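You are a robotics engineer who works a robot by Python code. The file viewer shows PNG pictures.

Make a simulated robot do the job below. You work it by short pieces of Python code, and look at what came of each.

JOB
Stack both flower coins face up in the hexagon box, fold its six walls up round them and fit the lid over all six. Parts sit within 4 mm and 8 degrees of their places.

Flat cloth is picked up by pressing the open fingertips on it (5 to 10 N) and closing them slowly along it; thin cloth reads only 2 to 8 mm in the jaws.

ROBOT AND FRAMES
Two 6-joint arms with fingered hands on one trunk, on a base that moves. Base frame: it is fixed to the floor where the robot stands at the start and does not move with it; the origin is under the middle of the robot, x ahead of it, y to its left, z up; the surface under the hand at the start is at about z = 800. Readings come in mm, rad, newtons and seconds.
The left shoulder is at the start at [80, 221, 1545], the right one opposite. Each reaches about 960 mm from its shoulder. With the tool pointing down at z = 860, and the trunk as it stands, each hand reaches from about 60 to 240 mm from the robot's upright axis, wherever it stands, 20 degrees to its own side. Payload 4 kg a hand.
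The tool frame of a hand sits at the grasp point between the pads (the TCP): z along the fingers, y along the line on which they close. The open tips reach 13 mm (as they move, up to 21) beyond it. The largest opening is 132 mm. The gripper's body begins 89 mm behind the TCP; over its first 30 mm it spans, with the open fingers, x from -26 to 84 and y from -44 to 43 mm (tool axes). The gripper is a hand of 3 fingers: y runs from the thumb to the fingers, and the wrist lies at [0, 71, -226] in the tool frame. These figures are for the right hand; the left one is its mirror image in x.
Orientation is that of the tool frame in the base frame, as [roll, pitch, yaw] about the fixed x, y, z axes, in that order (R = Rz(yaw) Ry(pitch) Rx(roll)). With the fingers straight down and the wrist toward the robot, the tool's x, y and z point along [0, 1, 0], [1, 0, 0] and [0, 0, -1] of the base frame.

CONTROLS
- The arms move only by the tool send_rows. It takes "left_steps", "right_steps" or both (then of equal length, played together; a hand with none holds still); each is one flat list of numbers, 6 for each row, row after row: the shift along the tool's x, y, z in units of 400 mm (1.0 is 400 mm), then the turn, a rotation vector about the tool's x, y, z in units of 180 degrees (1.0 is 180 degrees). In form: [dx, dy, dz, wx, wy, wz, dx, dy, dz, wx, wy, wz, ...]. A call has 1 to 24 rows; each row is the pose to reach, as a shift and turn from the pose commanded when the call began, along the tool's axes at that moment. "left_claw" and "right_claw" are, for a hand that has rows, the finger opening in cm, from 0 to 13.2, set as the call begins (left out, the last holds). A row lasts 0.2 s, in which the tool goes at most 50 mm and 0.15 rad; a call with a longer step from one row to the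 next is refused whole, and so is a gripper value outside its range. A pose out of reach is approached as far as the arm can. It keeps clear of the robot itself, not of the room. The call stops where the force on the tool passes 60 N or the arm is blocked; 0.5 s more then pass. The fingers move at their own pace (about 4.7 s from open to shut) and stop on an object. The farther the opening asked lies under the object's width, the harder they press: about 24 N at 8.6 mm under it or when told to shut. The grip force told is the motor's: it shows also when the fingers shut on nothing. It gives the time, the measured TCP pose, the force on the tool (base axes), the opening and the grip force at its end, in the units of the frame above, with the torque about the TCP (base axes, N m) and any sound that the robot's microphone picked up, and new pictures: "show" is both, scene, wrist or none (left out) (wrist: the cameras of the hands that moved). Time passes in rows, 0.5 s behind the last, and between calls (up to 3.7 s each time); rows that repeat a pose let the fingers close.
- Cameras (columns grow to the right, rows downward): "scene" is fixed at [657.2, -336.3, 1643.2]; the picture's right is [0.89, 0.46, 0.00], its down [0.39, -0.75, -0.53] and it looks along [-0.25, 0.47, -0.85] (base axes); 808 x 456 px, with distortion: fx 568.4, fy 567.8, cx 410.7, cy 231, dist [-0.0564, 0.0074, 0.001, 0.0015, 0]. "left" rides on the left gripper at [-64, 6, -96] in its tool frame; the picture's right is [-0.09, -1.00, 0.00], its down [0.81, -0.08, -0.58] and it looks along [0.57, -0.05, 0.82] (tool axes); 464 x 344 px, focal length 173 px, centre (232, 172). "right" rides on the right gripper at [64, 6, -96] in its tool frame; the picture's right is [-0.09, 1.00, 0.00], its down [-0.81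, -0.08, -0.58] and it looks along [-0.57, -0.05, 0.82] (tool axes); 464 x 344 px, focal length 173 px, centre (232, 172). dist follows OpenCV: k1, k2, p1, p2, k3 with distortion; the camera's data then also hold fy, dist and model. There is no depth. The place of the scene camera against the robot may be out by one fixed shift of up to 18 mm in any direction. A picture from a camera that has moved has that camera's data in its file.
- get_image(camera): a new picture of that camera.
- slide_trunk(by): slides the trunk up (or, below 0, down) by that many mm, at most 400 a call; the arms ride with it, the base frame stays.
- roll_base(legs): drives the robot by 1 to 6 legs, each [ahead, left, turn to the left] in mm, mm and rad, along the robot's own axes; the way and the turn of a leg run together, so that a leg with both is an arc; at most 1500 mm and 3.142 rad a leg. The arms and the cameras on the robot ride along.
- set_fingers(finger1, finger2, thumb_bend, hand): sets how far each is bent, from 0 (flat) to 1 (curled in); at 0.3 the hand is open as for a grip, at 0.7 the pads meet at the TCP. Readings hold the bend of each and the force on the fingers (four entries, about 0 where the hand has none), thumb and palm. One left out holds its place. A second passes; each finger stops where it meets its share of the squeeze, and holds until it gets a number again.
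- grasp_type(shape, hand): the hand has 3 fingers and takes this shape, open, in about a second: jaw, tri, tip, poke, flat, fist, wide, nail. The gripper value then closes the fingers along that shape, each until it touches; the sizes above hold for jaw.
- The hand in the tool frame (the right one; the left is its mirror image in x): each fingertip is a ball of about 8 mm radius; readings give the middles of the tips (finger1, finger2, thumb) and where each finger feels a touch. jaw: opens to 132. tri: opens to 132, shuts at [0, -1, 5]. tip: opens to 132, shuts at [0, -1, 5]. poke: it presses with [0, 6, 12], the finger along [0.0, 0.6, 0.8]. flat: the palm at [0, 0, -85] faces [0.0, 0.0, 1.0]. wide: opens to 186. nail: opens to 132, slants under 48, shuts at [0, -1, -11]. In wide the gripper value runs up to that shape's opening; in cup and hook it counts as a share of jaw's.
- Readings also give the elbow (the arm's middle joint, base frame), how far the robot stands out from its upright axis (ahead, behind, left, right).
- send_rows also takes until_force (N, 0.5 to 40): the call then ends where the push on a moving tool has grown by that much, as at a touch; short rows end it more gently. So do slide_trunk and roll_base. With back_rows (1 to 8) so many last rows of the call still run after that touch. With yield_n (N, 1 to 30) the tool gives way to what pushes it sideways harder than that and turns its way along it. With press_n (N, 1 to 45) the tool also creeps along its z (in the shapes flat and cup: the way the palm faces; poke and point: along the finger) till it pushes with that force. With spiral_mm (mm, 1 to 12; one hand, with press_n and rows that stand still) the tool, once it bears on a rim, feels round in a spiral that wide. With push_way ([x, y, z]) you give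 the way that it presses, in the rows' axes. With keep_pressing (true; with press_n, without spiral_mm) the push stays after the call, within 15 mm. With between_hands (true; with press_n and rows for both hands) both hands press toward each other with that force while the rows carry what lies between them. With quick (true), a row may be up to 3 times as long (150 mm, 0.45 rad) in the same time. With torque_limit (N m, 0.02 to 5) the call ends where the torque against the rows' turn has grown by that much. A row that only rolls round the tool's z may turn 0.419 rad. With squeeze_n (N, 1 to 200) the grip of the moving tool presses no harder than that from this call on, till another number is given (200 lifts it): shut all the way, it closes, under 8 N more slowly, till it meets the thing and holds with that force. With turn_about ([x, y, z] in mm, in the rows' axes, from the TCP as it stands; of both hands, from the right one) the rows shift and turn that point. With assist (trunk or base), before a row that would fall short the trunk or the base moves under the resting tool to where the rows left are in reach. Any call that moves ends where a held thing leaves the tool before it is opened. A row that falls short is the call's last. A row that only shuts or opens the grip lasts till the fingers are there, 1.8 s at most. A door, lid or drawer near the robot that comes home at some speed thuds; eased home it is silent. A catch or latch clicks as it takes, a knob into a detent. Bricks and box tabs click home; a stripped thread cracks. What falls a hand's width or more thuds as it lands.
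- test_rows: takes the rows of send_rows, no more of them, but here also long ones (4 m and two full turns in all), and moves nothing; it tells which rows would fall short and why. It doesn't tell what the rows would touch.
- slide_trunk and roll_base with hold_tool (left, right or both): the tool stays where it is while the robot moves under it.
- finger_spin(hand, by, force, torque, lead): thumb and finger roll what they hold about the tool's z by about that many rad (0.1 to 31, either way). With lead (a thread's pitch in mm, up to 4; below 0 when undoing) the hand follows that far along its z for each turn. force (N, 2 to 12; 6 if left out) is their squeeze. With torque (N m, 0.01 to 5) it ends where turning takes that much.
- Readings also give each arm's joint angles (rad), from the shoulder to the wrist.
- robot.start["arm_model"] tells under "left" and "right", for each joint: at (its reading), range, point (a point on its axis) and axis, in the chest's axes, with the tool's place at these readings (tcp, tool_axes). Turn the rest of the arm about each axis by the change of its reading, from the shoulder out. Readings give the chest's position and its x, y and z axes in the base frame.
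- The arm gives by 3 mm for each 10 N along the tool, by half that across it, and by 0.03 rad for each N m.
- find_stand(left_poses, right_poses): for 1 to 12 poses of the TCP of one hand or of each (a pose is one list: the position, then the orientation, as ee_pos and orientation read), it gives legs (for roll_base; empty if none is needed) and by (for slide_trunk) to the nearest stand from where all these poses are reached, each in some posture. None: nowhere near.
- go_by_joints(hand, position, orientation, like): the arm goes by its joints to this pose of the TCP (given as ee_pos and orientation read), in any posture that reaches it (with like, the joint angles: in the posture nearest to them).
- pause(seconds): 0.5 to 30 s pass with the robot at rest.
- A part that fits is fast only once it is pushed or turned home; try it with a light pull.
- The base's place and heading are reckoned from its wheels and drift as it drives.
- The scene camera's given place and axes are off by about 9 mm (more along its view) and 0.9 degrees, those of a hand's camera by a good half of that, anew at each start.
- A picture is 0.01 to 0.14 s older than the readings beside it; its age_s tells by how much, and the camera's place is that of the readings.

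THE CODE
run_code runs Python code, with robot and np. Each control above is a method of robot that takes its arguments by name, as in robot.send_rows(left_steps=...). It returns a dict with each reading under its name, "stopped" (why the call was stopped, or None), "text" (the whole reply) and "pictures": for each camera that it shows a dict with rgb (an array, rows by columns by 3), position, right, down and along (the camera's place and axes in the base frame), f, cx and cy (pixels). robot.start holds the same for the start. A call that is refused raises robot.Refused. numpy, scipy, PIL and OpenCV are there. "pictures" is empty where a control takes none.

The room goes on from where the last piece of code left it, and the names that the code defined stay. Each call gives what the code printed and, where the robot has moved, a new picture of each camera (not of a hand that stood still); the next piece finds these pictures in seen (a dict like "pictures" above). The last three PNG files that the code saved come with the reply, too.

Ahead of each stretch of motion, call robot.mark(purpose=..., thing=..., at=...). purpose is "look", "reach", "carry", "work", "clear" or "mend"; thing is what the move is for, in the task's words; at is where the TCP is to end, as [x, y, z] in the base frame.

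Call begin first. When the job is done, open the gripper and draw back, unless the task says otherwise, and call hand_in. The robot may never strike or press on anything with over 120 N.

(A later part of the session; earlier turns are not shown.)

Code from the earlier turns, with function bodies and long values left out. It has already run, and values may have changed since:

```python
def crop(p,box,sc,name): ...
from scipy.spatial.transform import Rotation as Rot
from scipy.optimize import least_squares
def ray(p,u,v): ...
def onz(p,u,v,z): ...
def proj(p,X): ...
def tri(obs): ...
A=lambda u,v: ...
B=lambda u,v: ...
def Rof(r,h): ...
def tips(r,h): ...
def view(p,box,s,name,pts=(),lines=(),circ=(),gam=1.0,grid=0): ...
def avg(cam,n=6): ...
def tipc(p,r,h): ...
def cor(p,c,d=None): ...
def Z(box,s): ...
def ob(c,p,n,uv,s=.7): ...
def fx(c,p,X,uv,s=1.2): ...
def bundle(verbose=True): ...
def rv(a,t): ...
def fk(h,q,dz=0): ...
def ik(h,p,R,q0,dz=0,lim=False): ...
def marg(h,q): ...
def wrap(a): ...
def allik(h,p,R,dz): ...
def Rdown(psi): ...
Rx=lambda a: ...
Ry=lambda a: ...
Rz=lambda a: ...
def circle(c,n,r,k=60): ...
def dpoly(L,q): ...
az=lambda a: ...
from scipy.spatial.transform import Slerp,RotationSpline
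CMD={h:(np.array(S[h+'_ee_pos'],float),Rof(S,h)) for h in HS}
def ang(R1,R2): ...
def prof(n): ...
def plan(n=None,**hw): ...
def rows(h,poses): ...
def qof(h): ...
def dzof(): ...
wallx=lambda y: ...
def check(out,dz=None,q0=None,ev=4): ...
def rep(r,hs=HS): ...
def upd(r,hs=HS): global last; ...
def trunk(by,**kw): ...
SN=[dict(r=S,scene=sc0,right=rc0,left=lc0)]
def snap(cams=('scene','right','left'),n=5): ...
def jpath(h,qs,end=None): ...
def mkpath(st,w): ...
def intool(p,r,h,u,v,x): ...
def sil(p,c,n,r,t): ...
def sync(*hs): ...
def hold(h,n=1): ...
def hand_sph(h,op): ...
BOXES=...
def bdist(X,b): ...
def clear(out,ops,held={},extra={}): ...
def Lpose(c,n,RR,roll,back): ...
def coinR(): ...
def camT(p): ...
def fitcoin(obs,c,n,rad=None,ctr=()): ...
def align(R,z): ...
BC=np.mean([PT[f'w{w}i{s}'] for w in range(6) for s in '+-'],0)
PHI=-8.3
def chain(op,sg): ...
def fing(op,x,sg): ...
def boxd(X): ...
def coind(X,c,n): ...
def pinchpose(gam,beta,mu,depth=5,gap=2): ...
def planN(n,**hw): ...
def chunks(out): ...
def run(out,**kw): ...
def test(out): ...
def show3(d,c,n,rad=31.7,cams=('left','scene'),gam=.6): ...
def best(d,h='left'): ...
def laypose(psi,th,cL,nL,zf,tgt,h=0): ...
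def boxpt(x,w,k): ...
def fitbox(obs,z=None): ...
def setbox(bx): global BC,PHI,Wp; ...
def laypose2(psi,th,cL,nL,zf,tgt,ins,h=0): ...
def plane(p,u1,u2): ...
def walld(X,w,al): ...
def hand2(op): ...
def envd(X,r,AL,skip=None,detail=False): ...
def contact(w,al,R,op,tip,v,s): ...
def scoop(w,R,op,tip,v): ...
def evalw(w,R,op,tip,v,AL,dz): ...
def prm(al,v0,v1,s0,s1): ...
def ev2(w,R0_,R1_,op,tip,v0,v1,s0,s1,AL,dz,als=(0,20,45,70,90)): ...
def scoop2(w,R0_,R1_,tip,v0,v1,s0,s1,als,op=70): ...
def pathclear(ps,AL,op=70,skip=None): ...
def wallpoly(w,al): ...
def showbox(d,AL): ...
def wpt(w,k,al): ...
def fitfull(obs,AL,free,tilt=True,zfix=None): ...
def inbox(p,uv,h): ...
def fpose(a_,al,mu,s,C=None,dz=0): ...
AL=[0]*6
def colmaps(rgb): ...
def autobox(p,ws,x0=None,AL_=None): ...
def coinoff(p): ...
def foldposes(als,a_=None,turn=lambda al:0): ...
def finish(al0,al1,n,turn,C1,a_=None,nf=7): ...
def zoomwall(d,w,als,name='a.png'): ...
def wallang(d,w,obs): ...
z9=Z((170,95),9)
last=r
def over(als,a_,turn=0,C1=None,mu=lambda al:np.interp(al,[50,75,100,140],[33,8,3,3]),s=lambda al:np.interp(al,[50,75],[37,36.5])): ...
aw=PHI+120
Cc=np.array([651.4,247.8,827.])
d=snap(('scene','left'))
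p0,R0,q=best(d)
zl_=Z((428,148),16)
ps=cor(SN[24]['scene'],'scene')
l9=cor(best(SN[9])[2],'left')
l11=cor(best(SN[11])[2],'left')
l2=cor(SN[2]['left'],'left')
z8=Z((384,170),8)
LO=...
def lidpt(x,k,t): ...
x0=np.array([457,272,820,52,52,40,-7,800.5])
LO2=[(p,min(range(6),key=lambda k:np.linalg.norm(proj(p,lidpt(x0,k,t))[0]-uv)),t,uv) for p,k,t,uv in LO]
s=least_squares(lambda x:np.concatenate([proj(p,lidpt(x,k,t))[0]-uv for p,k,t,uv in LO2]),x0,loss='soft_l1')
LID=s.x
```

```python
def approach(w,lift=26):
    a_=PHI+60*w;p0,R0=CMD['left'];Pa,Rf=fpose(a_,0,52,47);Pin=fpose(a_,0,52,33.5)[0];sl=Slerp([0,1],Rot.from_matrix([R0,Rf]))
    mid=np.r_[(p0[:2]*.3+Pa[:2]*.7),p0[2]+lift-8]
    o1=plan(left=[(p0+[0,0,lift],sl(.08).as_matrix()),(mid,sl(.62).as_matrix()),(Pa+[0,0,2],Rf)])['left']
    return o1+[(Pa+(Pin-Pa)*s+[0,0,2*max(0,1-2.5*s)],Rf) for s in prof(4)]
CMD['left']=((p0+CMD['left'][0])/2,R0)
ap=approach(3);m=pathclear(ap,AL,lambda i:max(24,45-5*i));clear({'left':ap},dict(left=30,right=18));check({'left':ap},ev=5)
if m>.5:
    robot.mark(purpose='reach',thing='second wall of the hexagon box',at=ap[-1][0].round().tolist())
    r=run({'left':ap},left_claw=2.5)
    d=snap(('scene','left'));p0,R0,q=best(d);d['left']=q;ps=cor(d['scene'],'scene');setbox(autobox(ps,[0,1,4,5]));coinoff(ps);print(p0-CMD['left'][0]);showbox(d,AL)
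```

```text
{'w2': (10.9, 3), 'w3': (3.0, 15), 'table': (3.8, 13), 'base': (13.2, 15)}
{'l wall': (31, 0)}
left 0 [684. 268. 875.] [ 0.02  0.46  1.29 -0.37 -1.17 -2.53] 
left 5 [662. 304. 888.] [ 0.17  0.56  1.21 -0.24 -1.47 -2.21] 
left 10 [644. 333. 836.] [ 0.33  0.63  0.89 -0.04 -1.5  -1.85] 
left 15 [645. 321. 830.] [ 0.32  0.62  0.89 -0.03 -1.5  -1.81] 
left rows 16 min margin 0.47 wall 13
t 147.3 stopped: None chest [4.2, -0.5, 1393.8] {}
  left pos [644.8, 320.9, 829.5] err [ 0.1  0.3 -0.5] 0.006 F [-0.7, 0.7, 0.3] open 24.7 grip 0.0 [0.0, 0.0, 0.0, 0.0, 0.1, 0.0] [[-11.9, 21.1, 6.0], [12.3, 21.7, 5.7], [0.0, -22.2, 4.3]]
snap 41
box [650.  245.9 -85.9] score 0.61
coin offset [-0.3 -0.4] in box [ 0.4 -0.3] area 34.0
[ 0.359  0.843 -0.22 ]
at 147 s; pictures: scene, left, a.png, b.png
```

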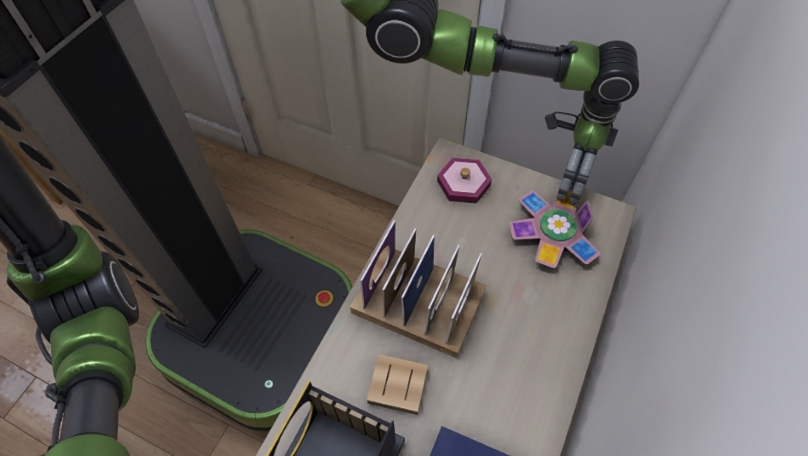

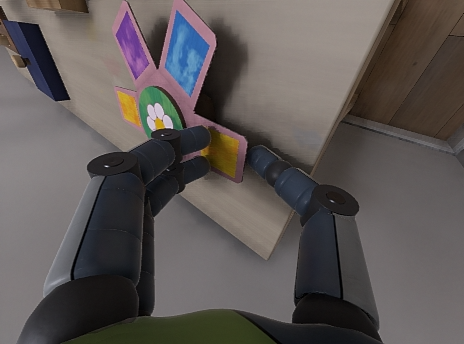

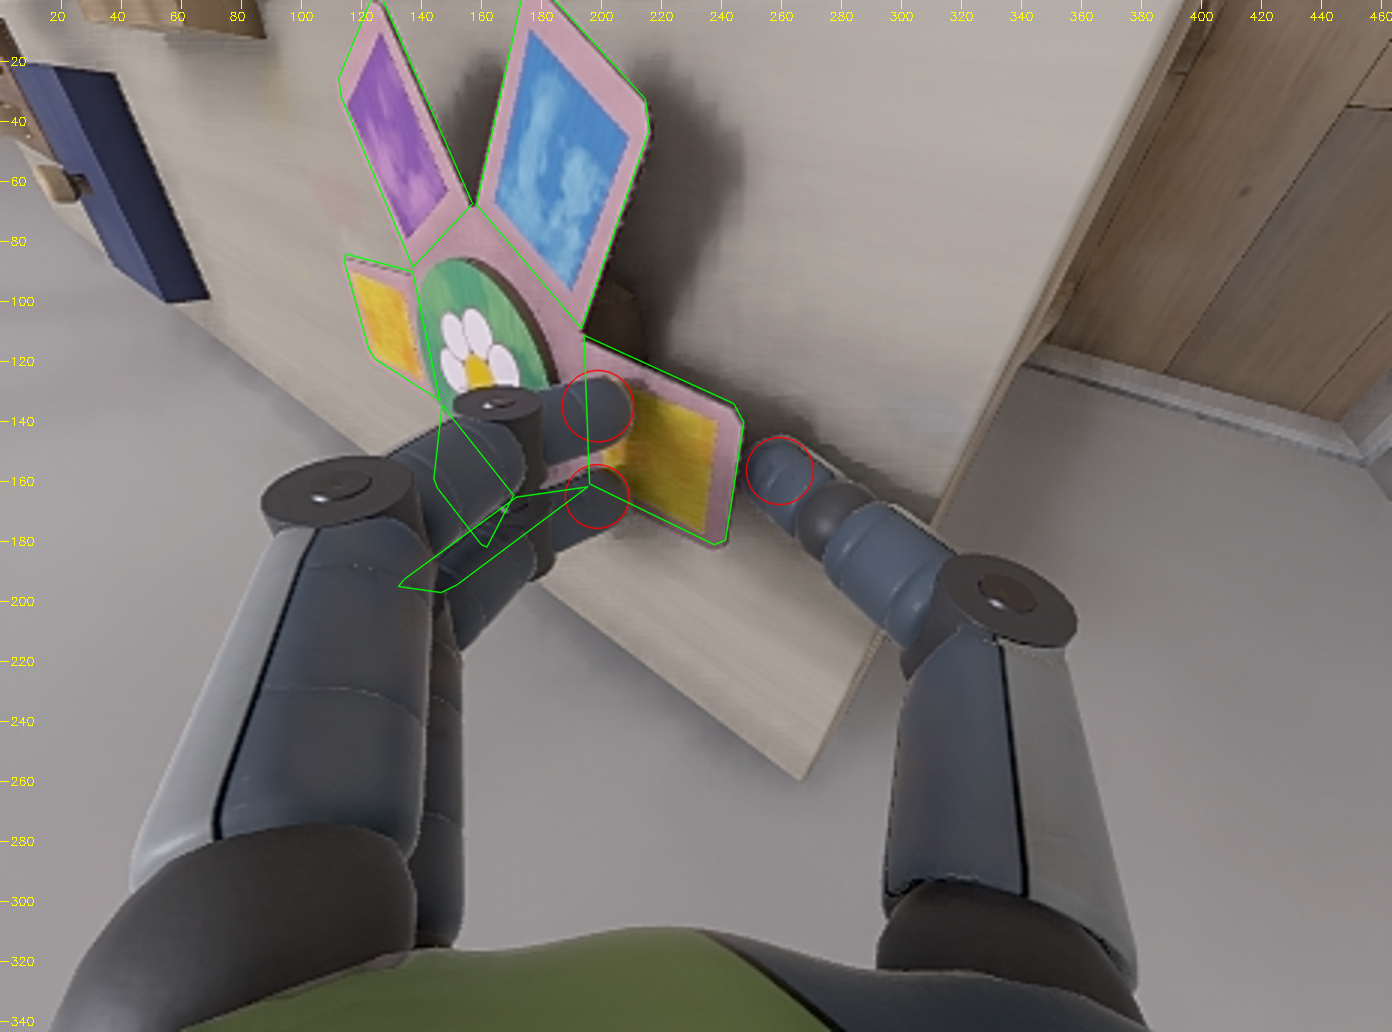

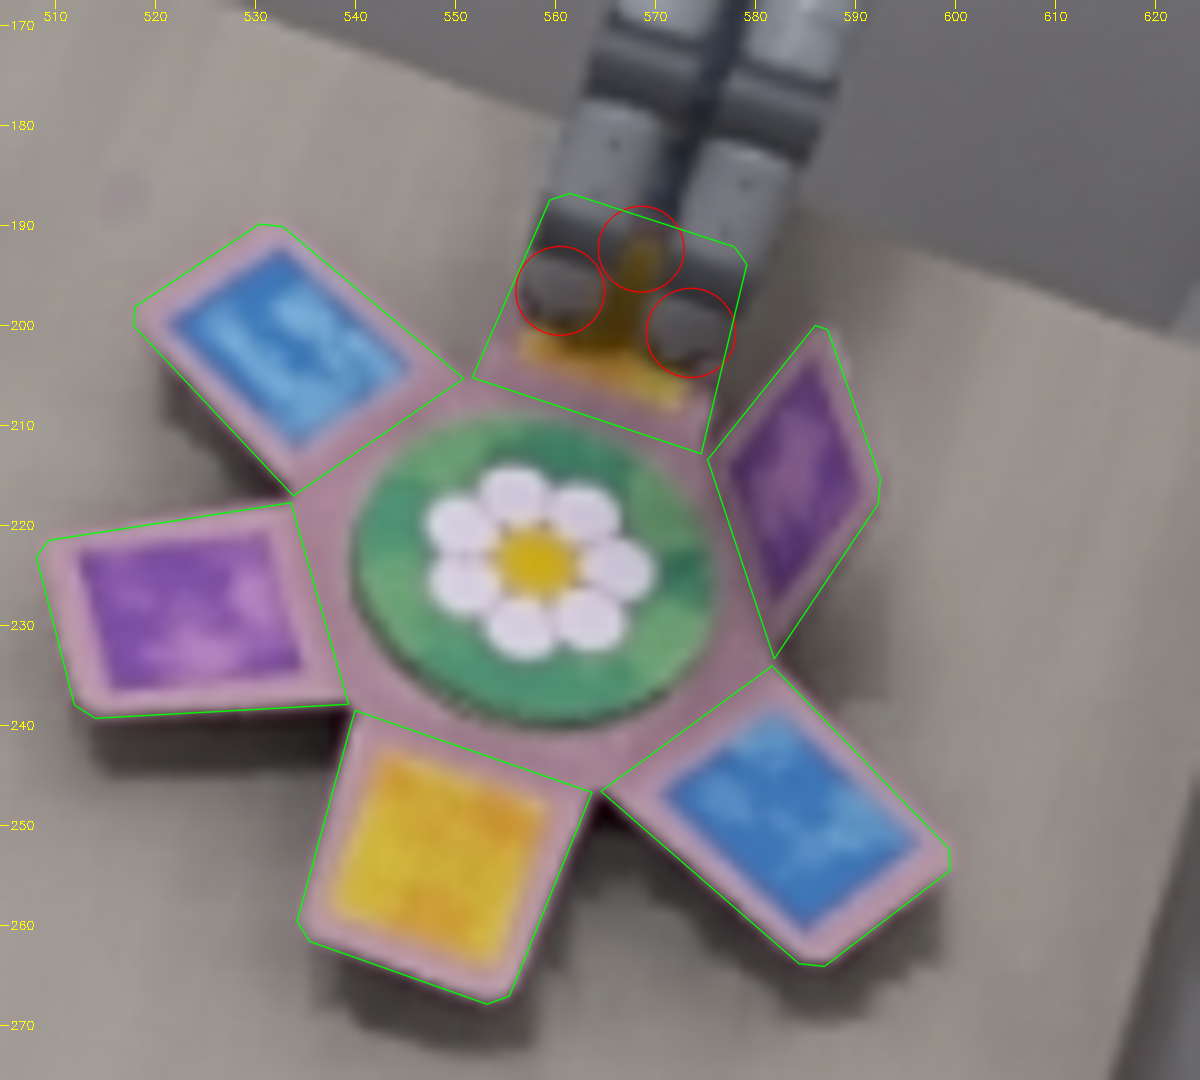

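```python
import inspect
d=snap(('scene','left'))
showbox(d,AL)
print(BC,PHI,AL)
print(CMD['left'])
```

```text
snap 42
[649.987 245.89  827.   ] -85.90736638760089 [0, 0, np.float64(80.367108150364), 0, 0, 0]
(array([644.674, 320.561, 830.025]), array([[ 0.997,  0.056,  0.044],
       [ 0.071, -0.786, -0.614],
       [ 0.   ,  0.616, -0.788]]))
at 147 s; pictures: a.png, b.png
```

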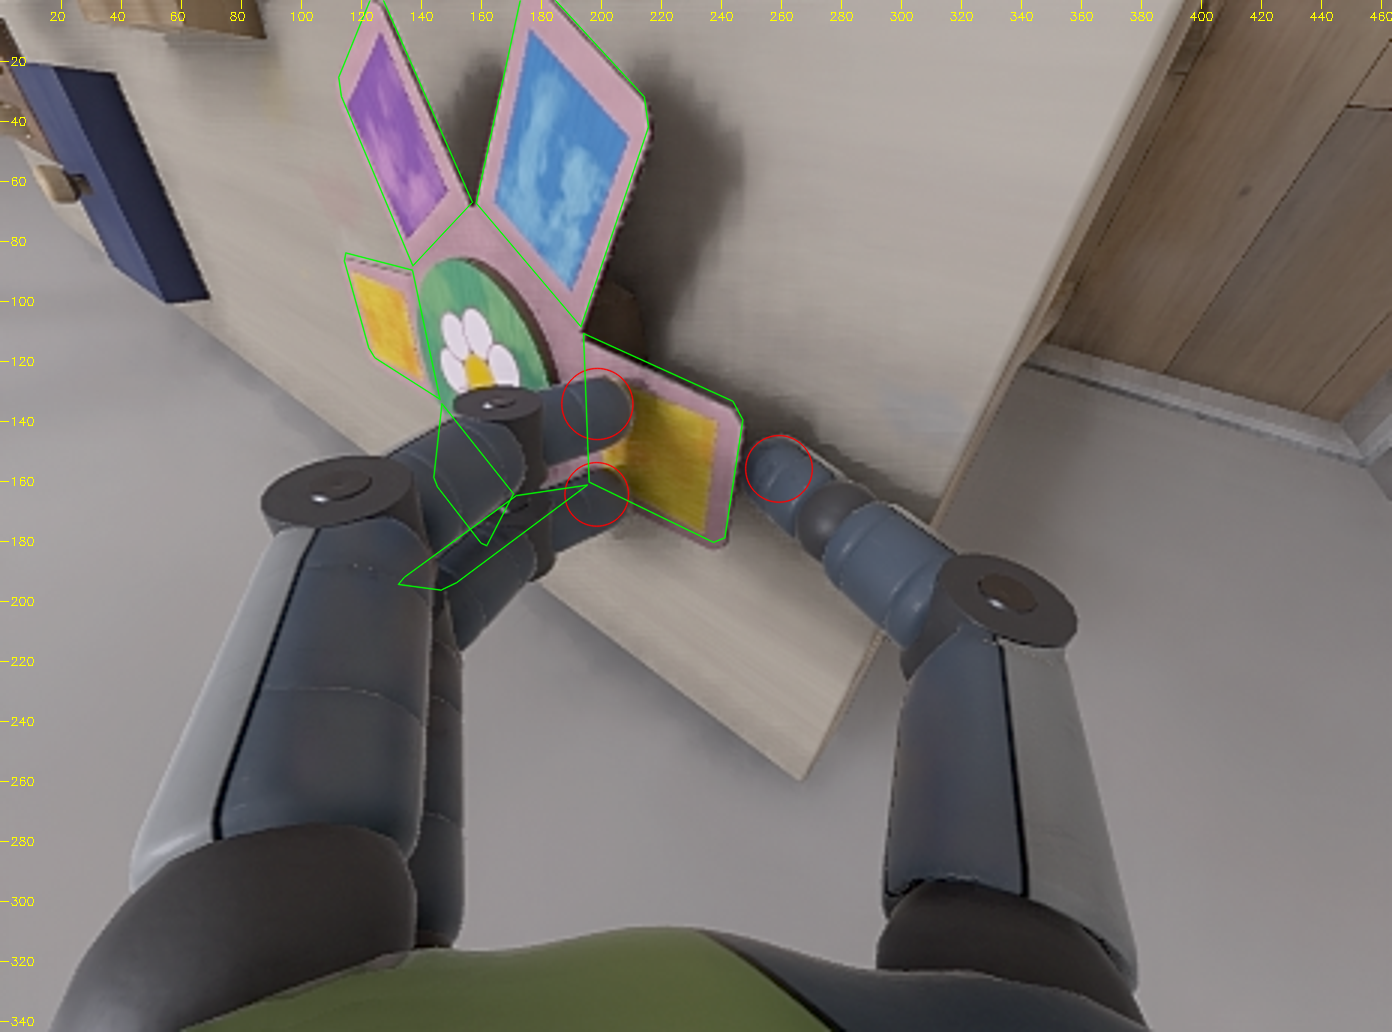

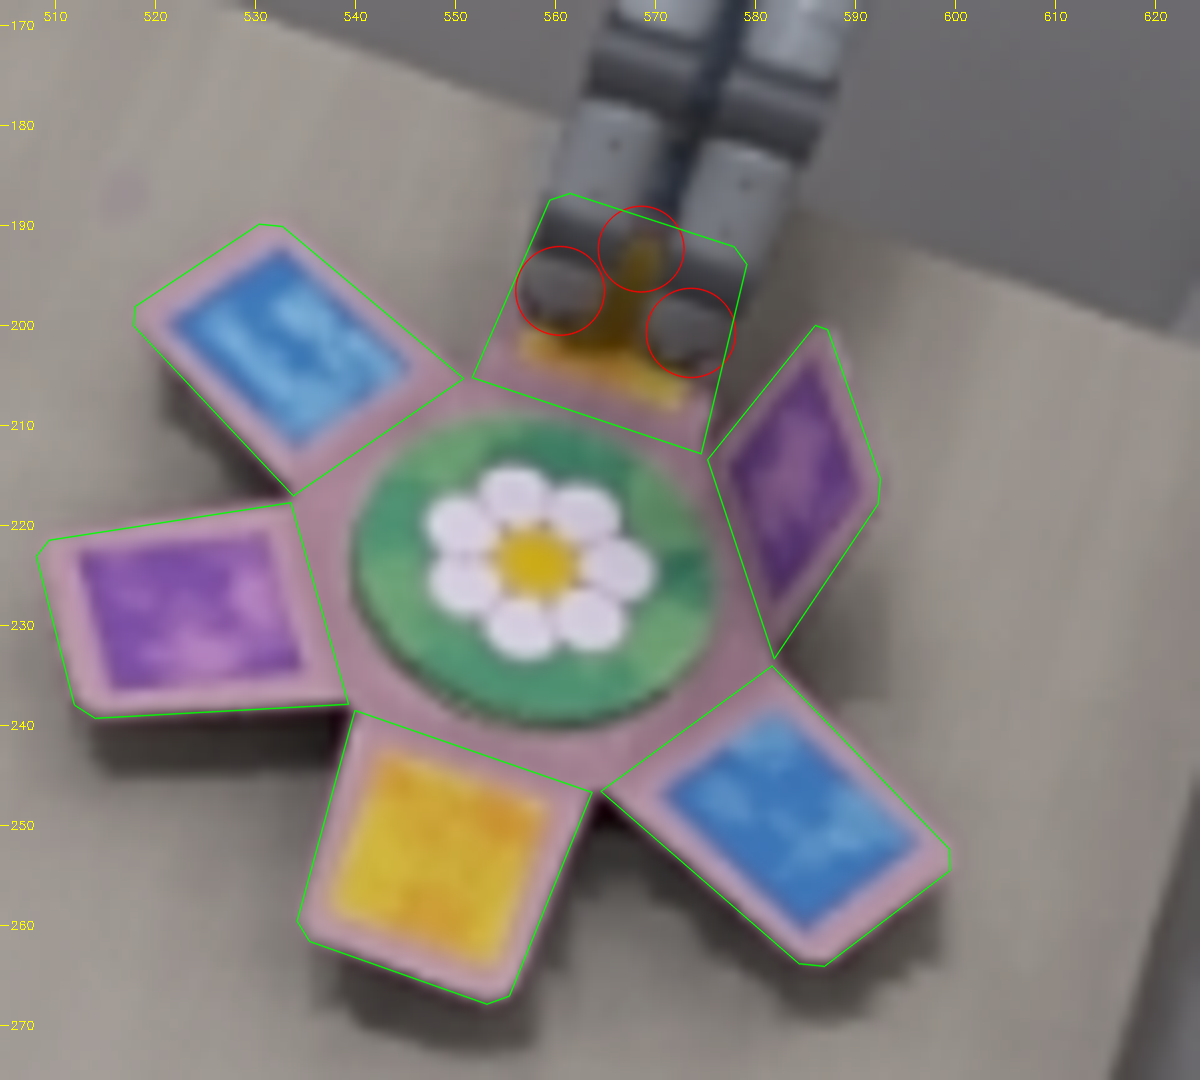

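```python
MU=lambda al:np.interp(al,[0,45,70,100,140],[52,17,9,3,3])
SS=lambda al:np.interp(al,[0,45,70],[33.5,30,29.5])
def foldpath(w,top,turn,C1,nt=12,i0=4):
    a_=PHI+60*w
    als=[5,15,30,45,58,70,81,91,100,108,top-7,top-3,top]
    n=max(len(als),i0+nt) if turn else len(als);als=als+[top]*(n-len(als));tt=np.r_[np.zeros(i0),prof(n-i0)]
    return [fpose(a_+turn*tt[i],al,MU(al),SS(al),BC+(np.r_[C1[:2],827]-BC)*tt[i]) for i,al in enumerate(als)]
C1=np.array([638,248.,827]);o={'left':foldpath(3,122,-52,C1)}
print([round(ang(a[1],b[1]),3) for a,b in zip([CMD['left']]+o['left'][:-1],o['left'])])
check(o,ev=3);clear(o,dict(left=2,right=18));test(o)
pathclear(foldpath(3,122,0,BC),AL,lambda i:[10,8,5,3][i] if i<4 else 2,skip=3)
print(last['text'] if isinstance(last,dict) and 'text' in last else last)
```

```text
[np.float64(0.019), np.float64(0.039), np.float64(0.058), np.float64(0.058), np.float64(0.155), np.float64(0.151), np.float64(0.175), np.float64(0.172), np.float64(0.161), np.float64(0.172), np.float64(0.158), np.float64(0.123), np.float64(0.114), np.float64(0.084), np.float64(0.05), np.float64(0.017)]
left 0 [645. 320. 833.] [ 0.31  0.61  0.92 -0.05 -1.51 -1.8 ] 
left 3 [646. 308. 852.] [ 0.23  0.57  1.07 -0.21 -1.61 -1.74] 
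left 6 [651. 289. 860.] [ 0.01  0.53  1.15 -0.66 -1.6  -1.71] 
left 9 [654. 273. 859.] [-0.16  0.4   1.22 -1.05 -1.4  -1.73] 
left 12 [653. 263. 855.] [-0.22  0.23  1.34 -1.28 -1.12 -1.7 ] 
left 15 [653. 262. 855.] [-0.19  0.17  1.43 -1.23 -0.96 -1.79] 
left rows 16 min margin 0.37 wall 60
{'l plates': (19, 12), 'l wall': (50, 6)}
every row is in reach
left fingertips at the last pose, as now bent (base frame): [[635.0, 261.0, 839.0], [651.0, 244.0, 839.0], [668.0, 276.0, 865.0]]
{'table': (11.5, 0), 'w2': (7.0, 5), 'base': (3.8, 12)}
time: 147.3
left_ee_pos: [644.8, 320.9, 829.5]
left_orientation: [2.483, -0.003, 0.07]
left_ft_force: [-0.7, 0.7, 0.3]
left_torque: [0.0, 0.02, -0.01]
left_opening: 24.7
left_gripper_force: 0.0
left_shape: jaw
left_bend: [0.62, 0.62, 0.63]
left_finger forces: [0.0, 0.0, 0.0, 0.0, 0.1, 0.0]
left_fingertips: [[-11.9, 21.1, 6.0], [12.3, 21.7, 5.7], [0.0, -22.2, 4.3]]
left_joint angles: [0.318, 0.606, 0.0, 0.916, -0.037, -1.506, -1.815]
left_elbow: [313.8, 298.6, 1108.6]
right_ee_pos: [470.0, -400.5, 955.9]
right_orientation: [3.141, -0.002, -0.703]
right_ft_force: [0.1, -0.3, 1.4]
right_torque: [0.02, 0.0, -0.01]
right_opening: 16.8
right_gripper_force: 0.0
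right_shape: jaw
right_bend: [0.64, 0.64, 0.65]
right_finger forces: [0.1, 0.0, 0.1, 0.0, 0.0, 0.1]
right_fingertips: [[12.5, 17.4, 4.1], [-12.3, 17.3, 5.1], [-0.4, -17.8, 3.4]]
right_joint angles: [0.599, 0.173, 0.0, 1.963, 0.752, -1.93, 2.026]
right_elbow: [166.1, -277.5, 1031.6]
left joints allow a turn about the tool's z of: [1.047, -0.524]
trunk travel left (down, up): [-647.0, 193.0]
robot x, y, heading: [-0.9, 3.2, 0.001]
stands out: [687.0, 290.0, 456.0, 515.0]
chest position: [4.2, -0.5, 1393.8]
chest axes: [[1.0, 0.0, -0.0027], [0.0, 1.0, 0.0], [0.0027, 0.0, 1.0]]
at 147 s; pictures: scene
```

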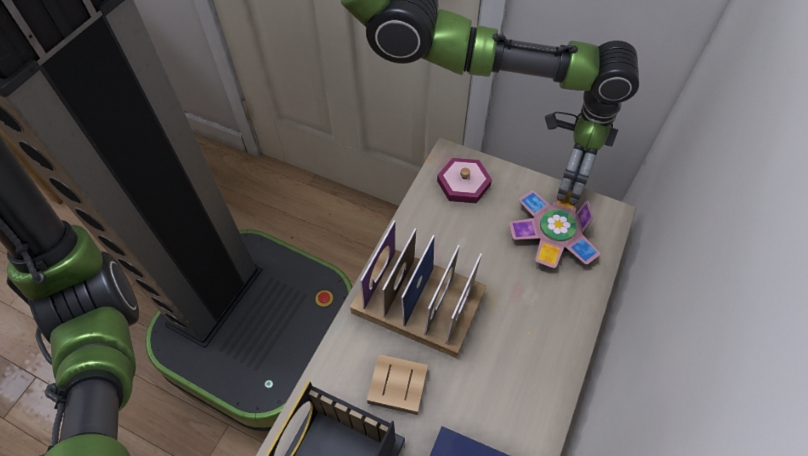

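```python
sm=lambda t:(lambda x:x*x*(3-2*x))(np.clip(t,0,1))
def foldpath(w,top,turn,C1):
    a_=PHI+60*w;U=np.linspace(0,1,301)
    def P(u):
        al=top*u;t=sm((al-40)/(top-42));return fpose(a_+turn*t,al,MU(al),SS(al),BC+(np.r_[C1[:2],827]-BC)*t)
    Q=[P(u) for u in U];L=np.r_[0,np.cumsum([max(ang(a[1],b[1])/.14,np.linalg.norm(a[0]-b[0])/9) for a,b in zip(Q,Q[1:])])]
    n=3
    while np.diff(np.r_[0,prof(n)]).max()*L[-1]>1.03:n+=1
    return [P(np.interp(s*L[-1],L,U)) for s in prof(n)]
C1=np.array([638,250.,827]);o={'left':foldpath(3,122,-52,C1)}
print([round(float(ang(a[1],b[1])),3) for a,b in zip([CMD['left']]+o['left'][:-1],o['left'])])
check(o,ev=3);clear(o,dict(left=2,right=18));test(o)
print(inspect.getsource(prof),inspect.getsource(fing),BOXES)
```

```text
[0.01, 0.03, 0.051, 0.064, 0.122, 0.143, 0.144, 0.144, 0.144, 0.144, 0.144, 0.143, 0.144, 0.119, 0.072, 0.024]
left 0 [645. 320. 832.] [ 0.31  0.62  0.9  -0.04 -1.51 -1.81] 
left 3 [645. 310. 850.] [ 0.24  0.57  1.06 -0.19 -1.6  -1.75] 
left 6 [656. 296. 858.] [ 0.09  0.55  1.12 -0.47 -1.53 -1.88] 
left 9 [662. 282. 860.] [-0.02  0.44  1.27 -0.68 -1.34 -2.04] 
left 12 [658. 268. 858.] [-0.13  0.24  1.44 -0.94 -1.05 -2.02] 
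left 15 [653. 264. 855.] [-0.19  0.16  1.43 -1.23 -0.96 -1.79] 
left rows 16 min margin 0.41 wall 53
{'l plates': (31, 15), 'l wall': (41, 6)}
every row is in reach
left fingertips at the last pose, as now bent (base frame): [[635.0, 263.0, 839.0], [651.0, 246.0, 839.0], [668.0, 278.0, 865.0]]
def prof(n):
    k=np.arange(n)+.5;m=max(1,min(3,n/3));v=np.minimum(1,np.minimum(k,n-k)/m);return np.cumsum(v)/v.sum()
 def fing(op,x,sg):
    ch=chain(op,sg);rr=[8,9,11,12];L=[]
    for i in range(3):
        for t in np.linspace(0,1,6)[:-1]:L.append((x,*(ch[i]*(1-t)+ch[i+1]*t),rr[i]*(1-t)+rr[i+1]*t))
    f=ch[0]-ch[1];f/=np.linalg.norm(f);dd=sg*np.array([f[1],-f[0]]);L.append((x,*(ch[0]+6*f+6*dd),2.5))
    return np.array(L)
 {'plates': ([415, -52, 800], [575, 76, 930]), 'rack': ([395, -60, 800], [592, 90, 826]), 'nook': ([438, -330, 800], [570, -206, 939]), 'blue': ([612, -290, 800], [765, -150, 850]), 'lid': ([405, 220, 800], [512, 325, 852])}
at 147 s; pictures: scene
```

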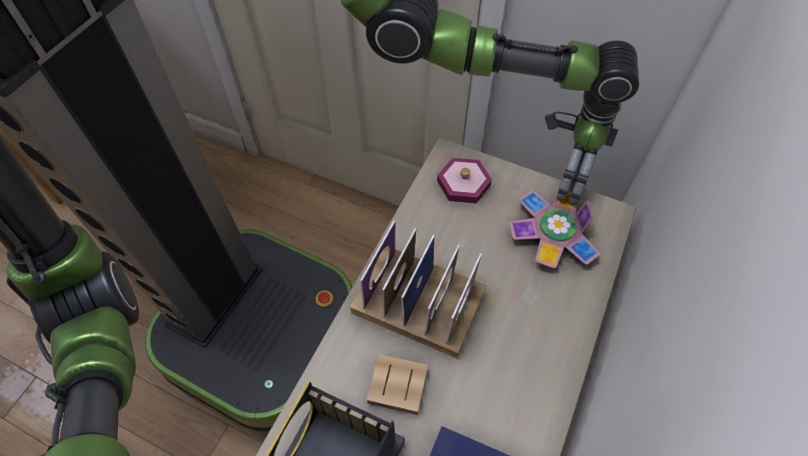

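```python
robot.mark(purpose='work',thing='second wall of the hexagon box',at=o['left'][-1][0].round().tolist())
r=run({'left':[CMD['left']]*4+o['left']},left_claw=0,squeeze_n=8)
T0=r['time'];BC0,PHI0=BC.copy(),PHI
setbox([C1[0],C1[1],827,PHI-52]);AL[3]=122;BCc,PHIc=BC.copy(),PHI
d=snap(('scene','left'));showbox(d,AL)
```

```text
t 152.3 stopped: None chest [2.5, -0.5, 1395.8] {}
  left pos [653.6, 264.2, 856.4] err [0.6 0.6 1.2] 0.005 F [-0.6, -1.6, 1.2] open 7.6 grip 8.4 [1.7, 1.4, 0.0, 0.0, 3.1, 0.0] [[-11.3, 10.8, 3.6], [11.9, 9.0, 4.2], [0.2, -6.4, 2.4]]
snap 43
at 152 s; pictures: scene, left, a.png, b.png
```

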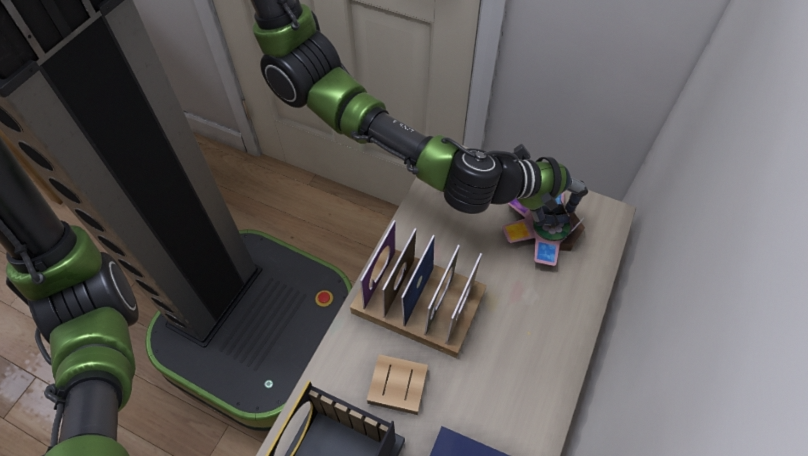

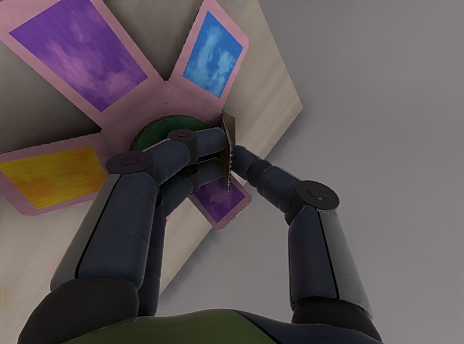

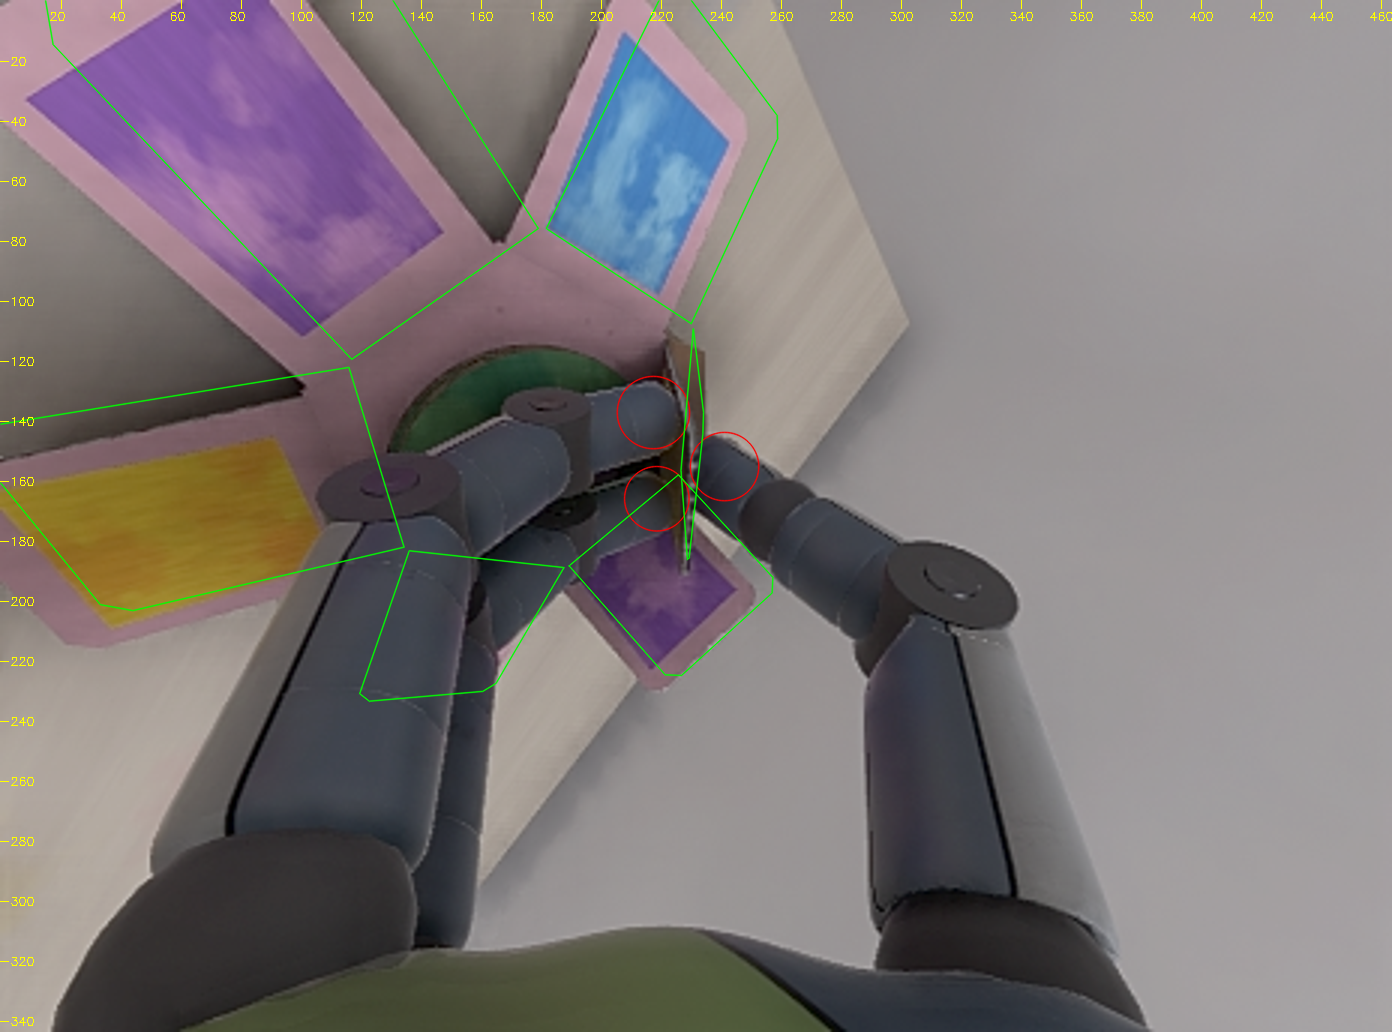

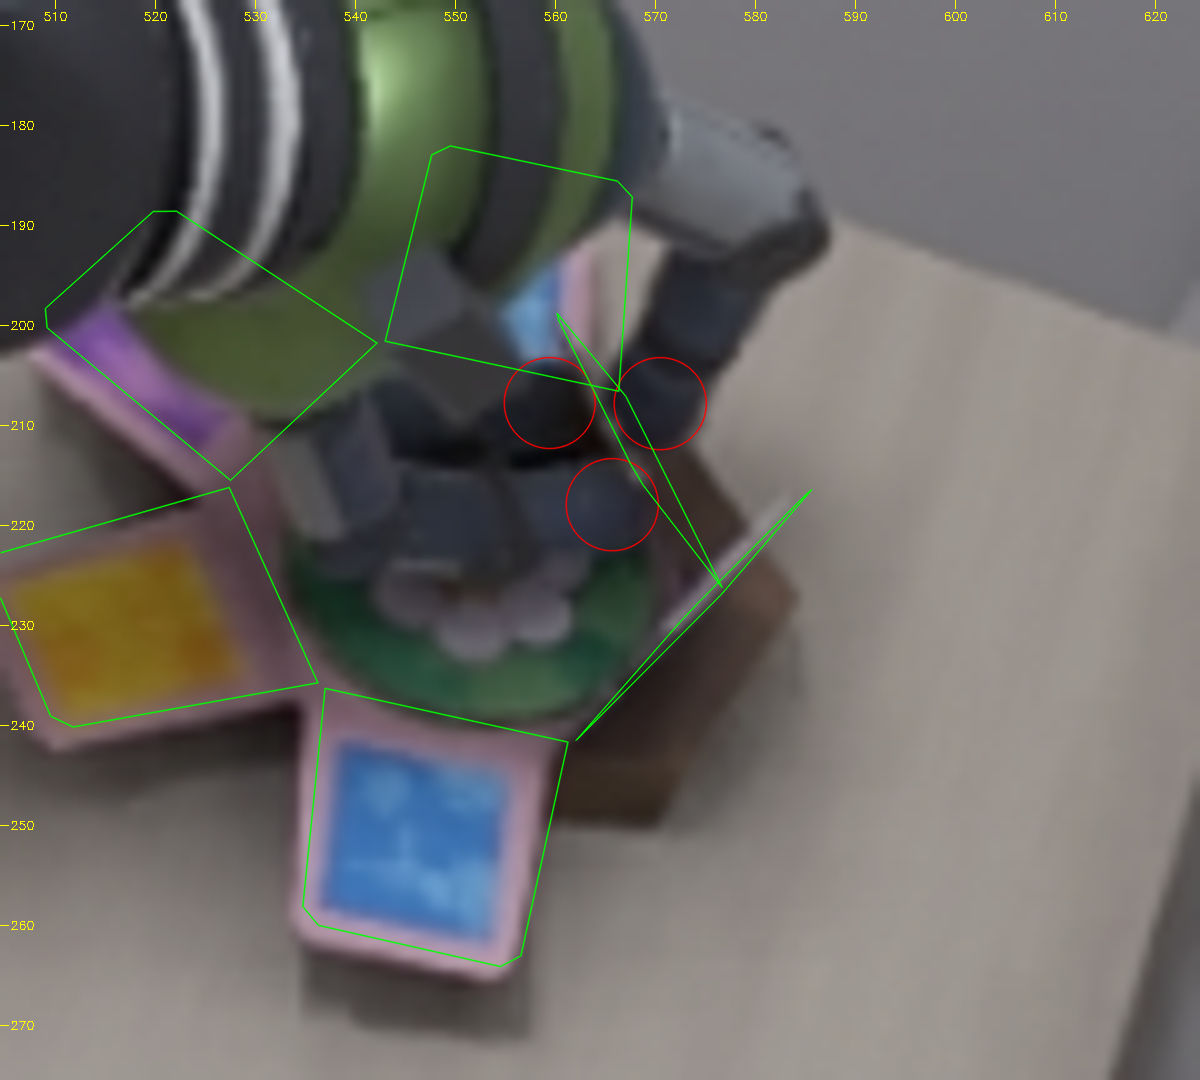

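```python
pl=cor(d['left'],'left');ps=cor(d['scene'],'scene');z3=Z((0,0,464,344),3);z10=Z((505,168,625,276),10)
obs=[(pl,4,'i+',z3(547,227)),(pl,4,'i-',z3(660,297)),(pl,4,'o+',z3(624,31)),(pl,4,'o-',z3(730,143)),(pl,5,'i-',z3(444,232)),(pl,5,'i+',z3(304,336)),(pl,5,'o+',z3(26,99)),(pl,0,'i-',z3(276,438)),(pl,0,'o+',z3(113,629)),
(pl,2,'o+',z3(737,586)),(pl,2,'o-',z3(652,671)),(ps,1,'i-',z10(340,738)),(ps,1,'i+',z10(515,775)),(ps,1,'o-',z10(322,905)),(ps,1,'o+',z10(492,943)),(ps,0,'i-',z10(188,540)),(ps,0,'i+',z10(250,682)),(ps,0,'o+',z10(66,714))]
(t,R_,A_),x=fitfull(obs,AL,[2],tilt=True)
th=np.linspace(0,2*np.pi,60)
def ring(c,r=31.7):return np.array(c)+r*np.c_[np.cos(th),np.sin(th),0*th]
view(pl,(90,70,260,200),8,'a.png',lines=[proj(pl,t+ring([0,0,5.5])@R_.T)],gam=.5,grid=10)
view(ps,(520,195,590,255),16,'b.png',lines=[proj(ps,t+ring([0,0,5.5])@R_.T)],gam=.6,grid=10)
```

```text
rms 0.74 [ 634.3  243.5  828.1 -135.9   -1.1   -1.    86. ]
at 152 s; pictures: a.png, b.png
```

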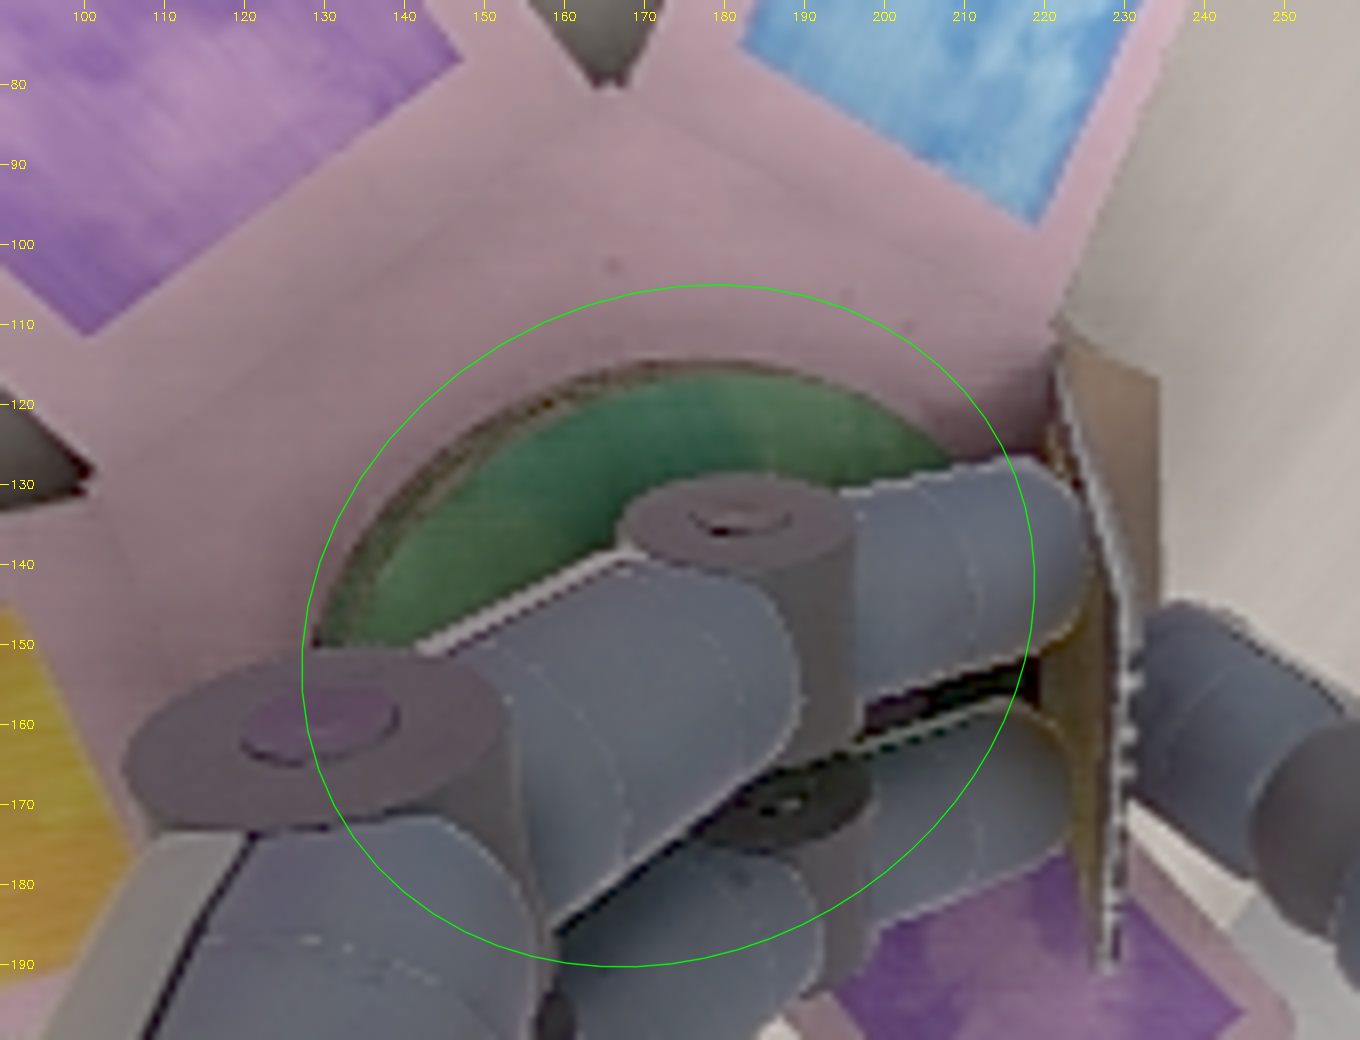

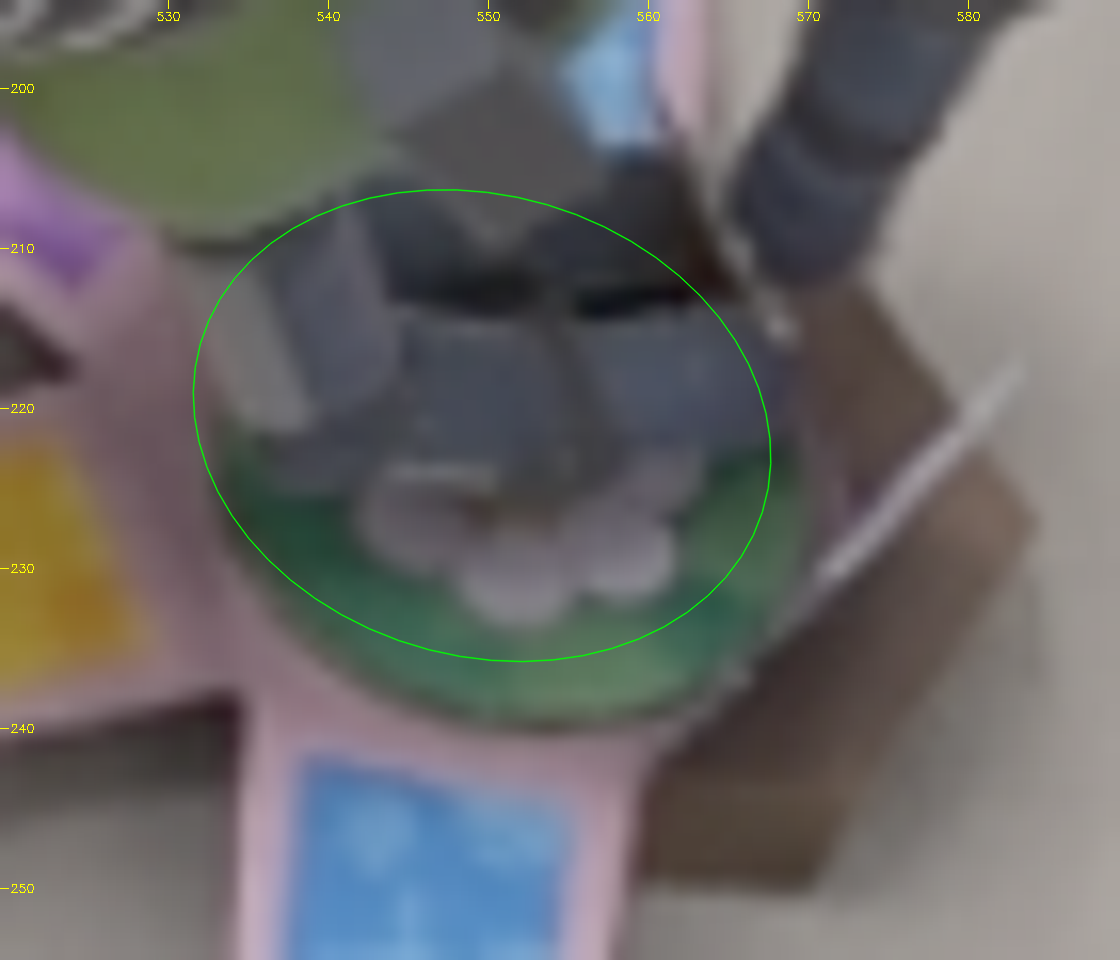

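```python
r=upd(robot.pause(seconds=30),('left',));r=upd(robot.pause(seconds=25),('left',))
setbox([x[0],x[1],827,x[3]]);AL[3]=111
d=snap(('scene','left'));pl=cor(d['left'],'left');ps=cor(d['scene'],'scene')
view(pl,(170,95,290,240),8,'a.png',lines=[proj(pl,wallpoly(3,al)) for al in (111,)]+[proj(pl,wallpoly(2,al)) for al in (80,86)],gam=.5,grid=10)
view(ps,(520,195,590,255),16,'b.png',lines=[proj(ps,wallpoly(3,al)) for al in (111,)]+[proj(ps,wallpoly(2,al)) for al in (80,86)],gam=.6,grid=10)
```

```text
t 182.3 stopped: None chest [2.8, -0.4, 1395.8] {}
  left pos [654.0, 264.5, 855.6] err [1.  0.9 0.4] 0.004 F [0.0, 0.2, 0.5] open 0.8 grip 7.7 [3.1, 2.9, 0.0, 0.1, 5.8, 0.0] [[-12.3, 8.5, 5.1], [11.8, 9.4, 5.2], [0.0, -4.6, 2.7]]
t 207.3 stopped: None chest [2.8, -0.4, 1395.8] {}
  left pos [654.0, 264.5, 855.6] err [1.  0.9 0.4] 0.005 F [-0.5, 0.7, -0.7] open 0.6 grip 8.0 [3.3, 2.5, 0.0, 0.1, 5.8, 0.1] [[-12.3, 8.5, 5.1], [12.9, 9.9, 5.2], [0.0, -4.6, 2.7]]
snap 44
at 207 s; pictures: scene, left, a.png, b.png
```

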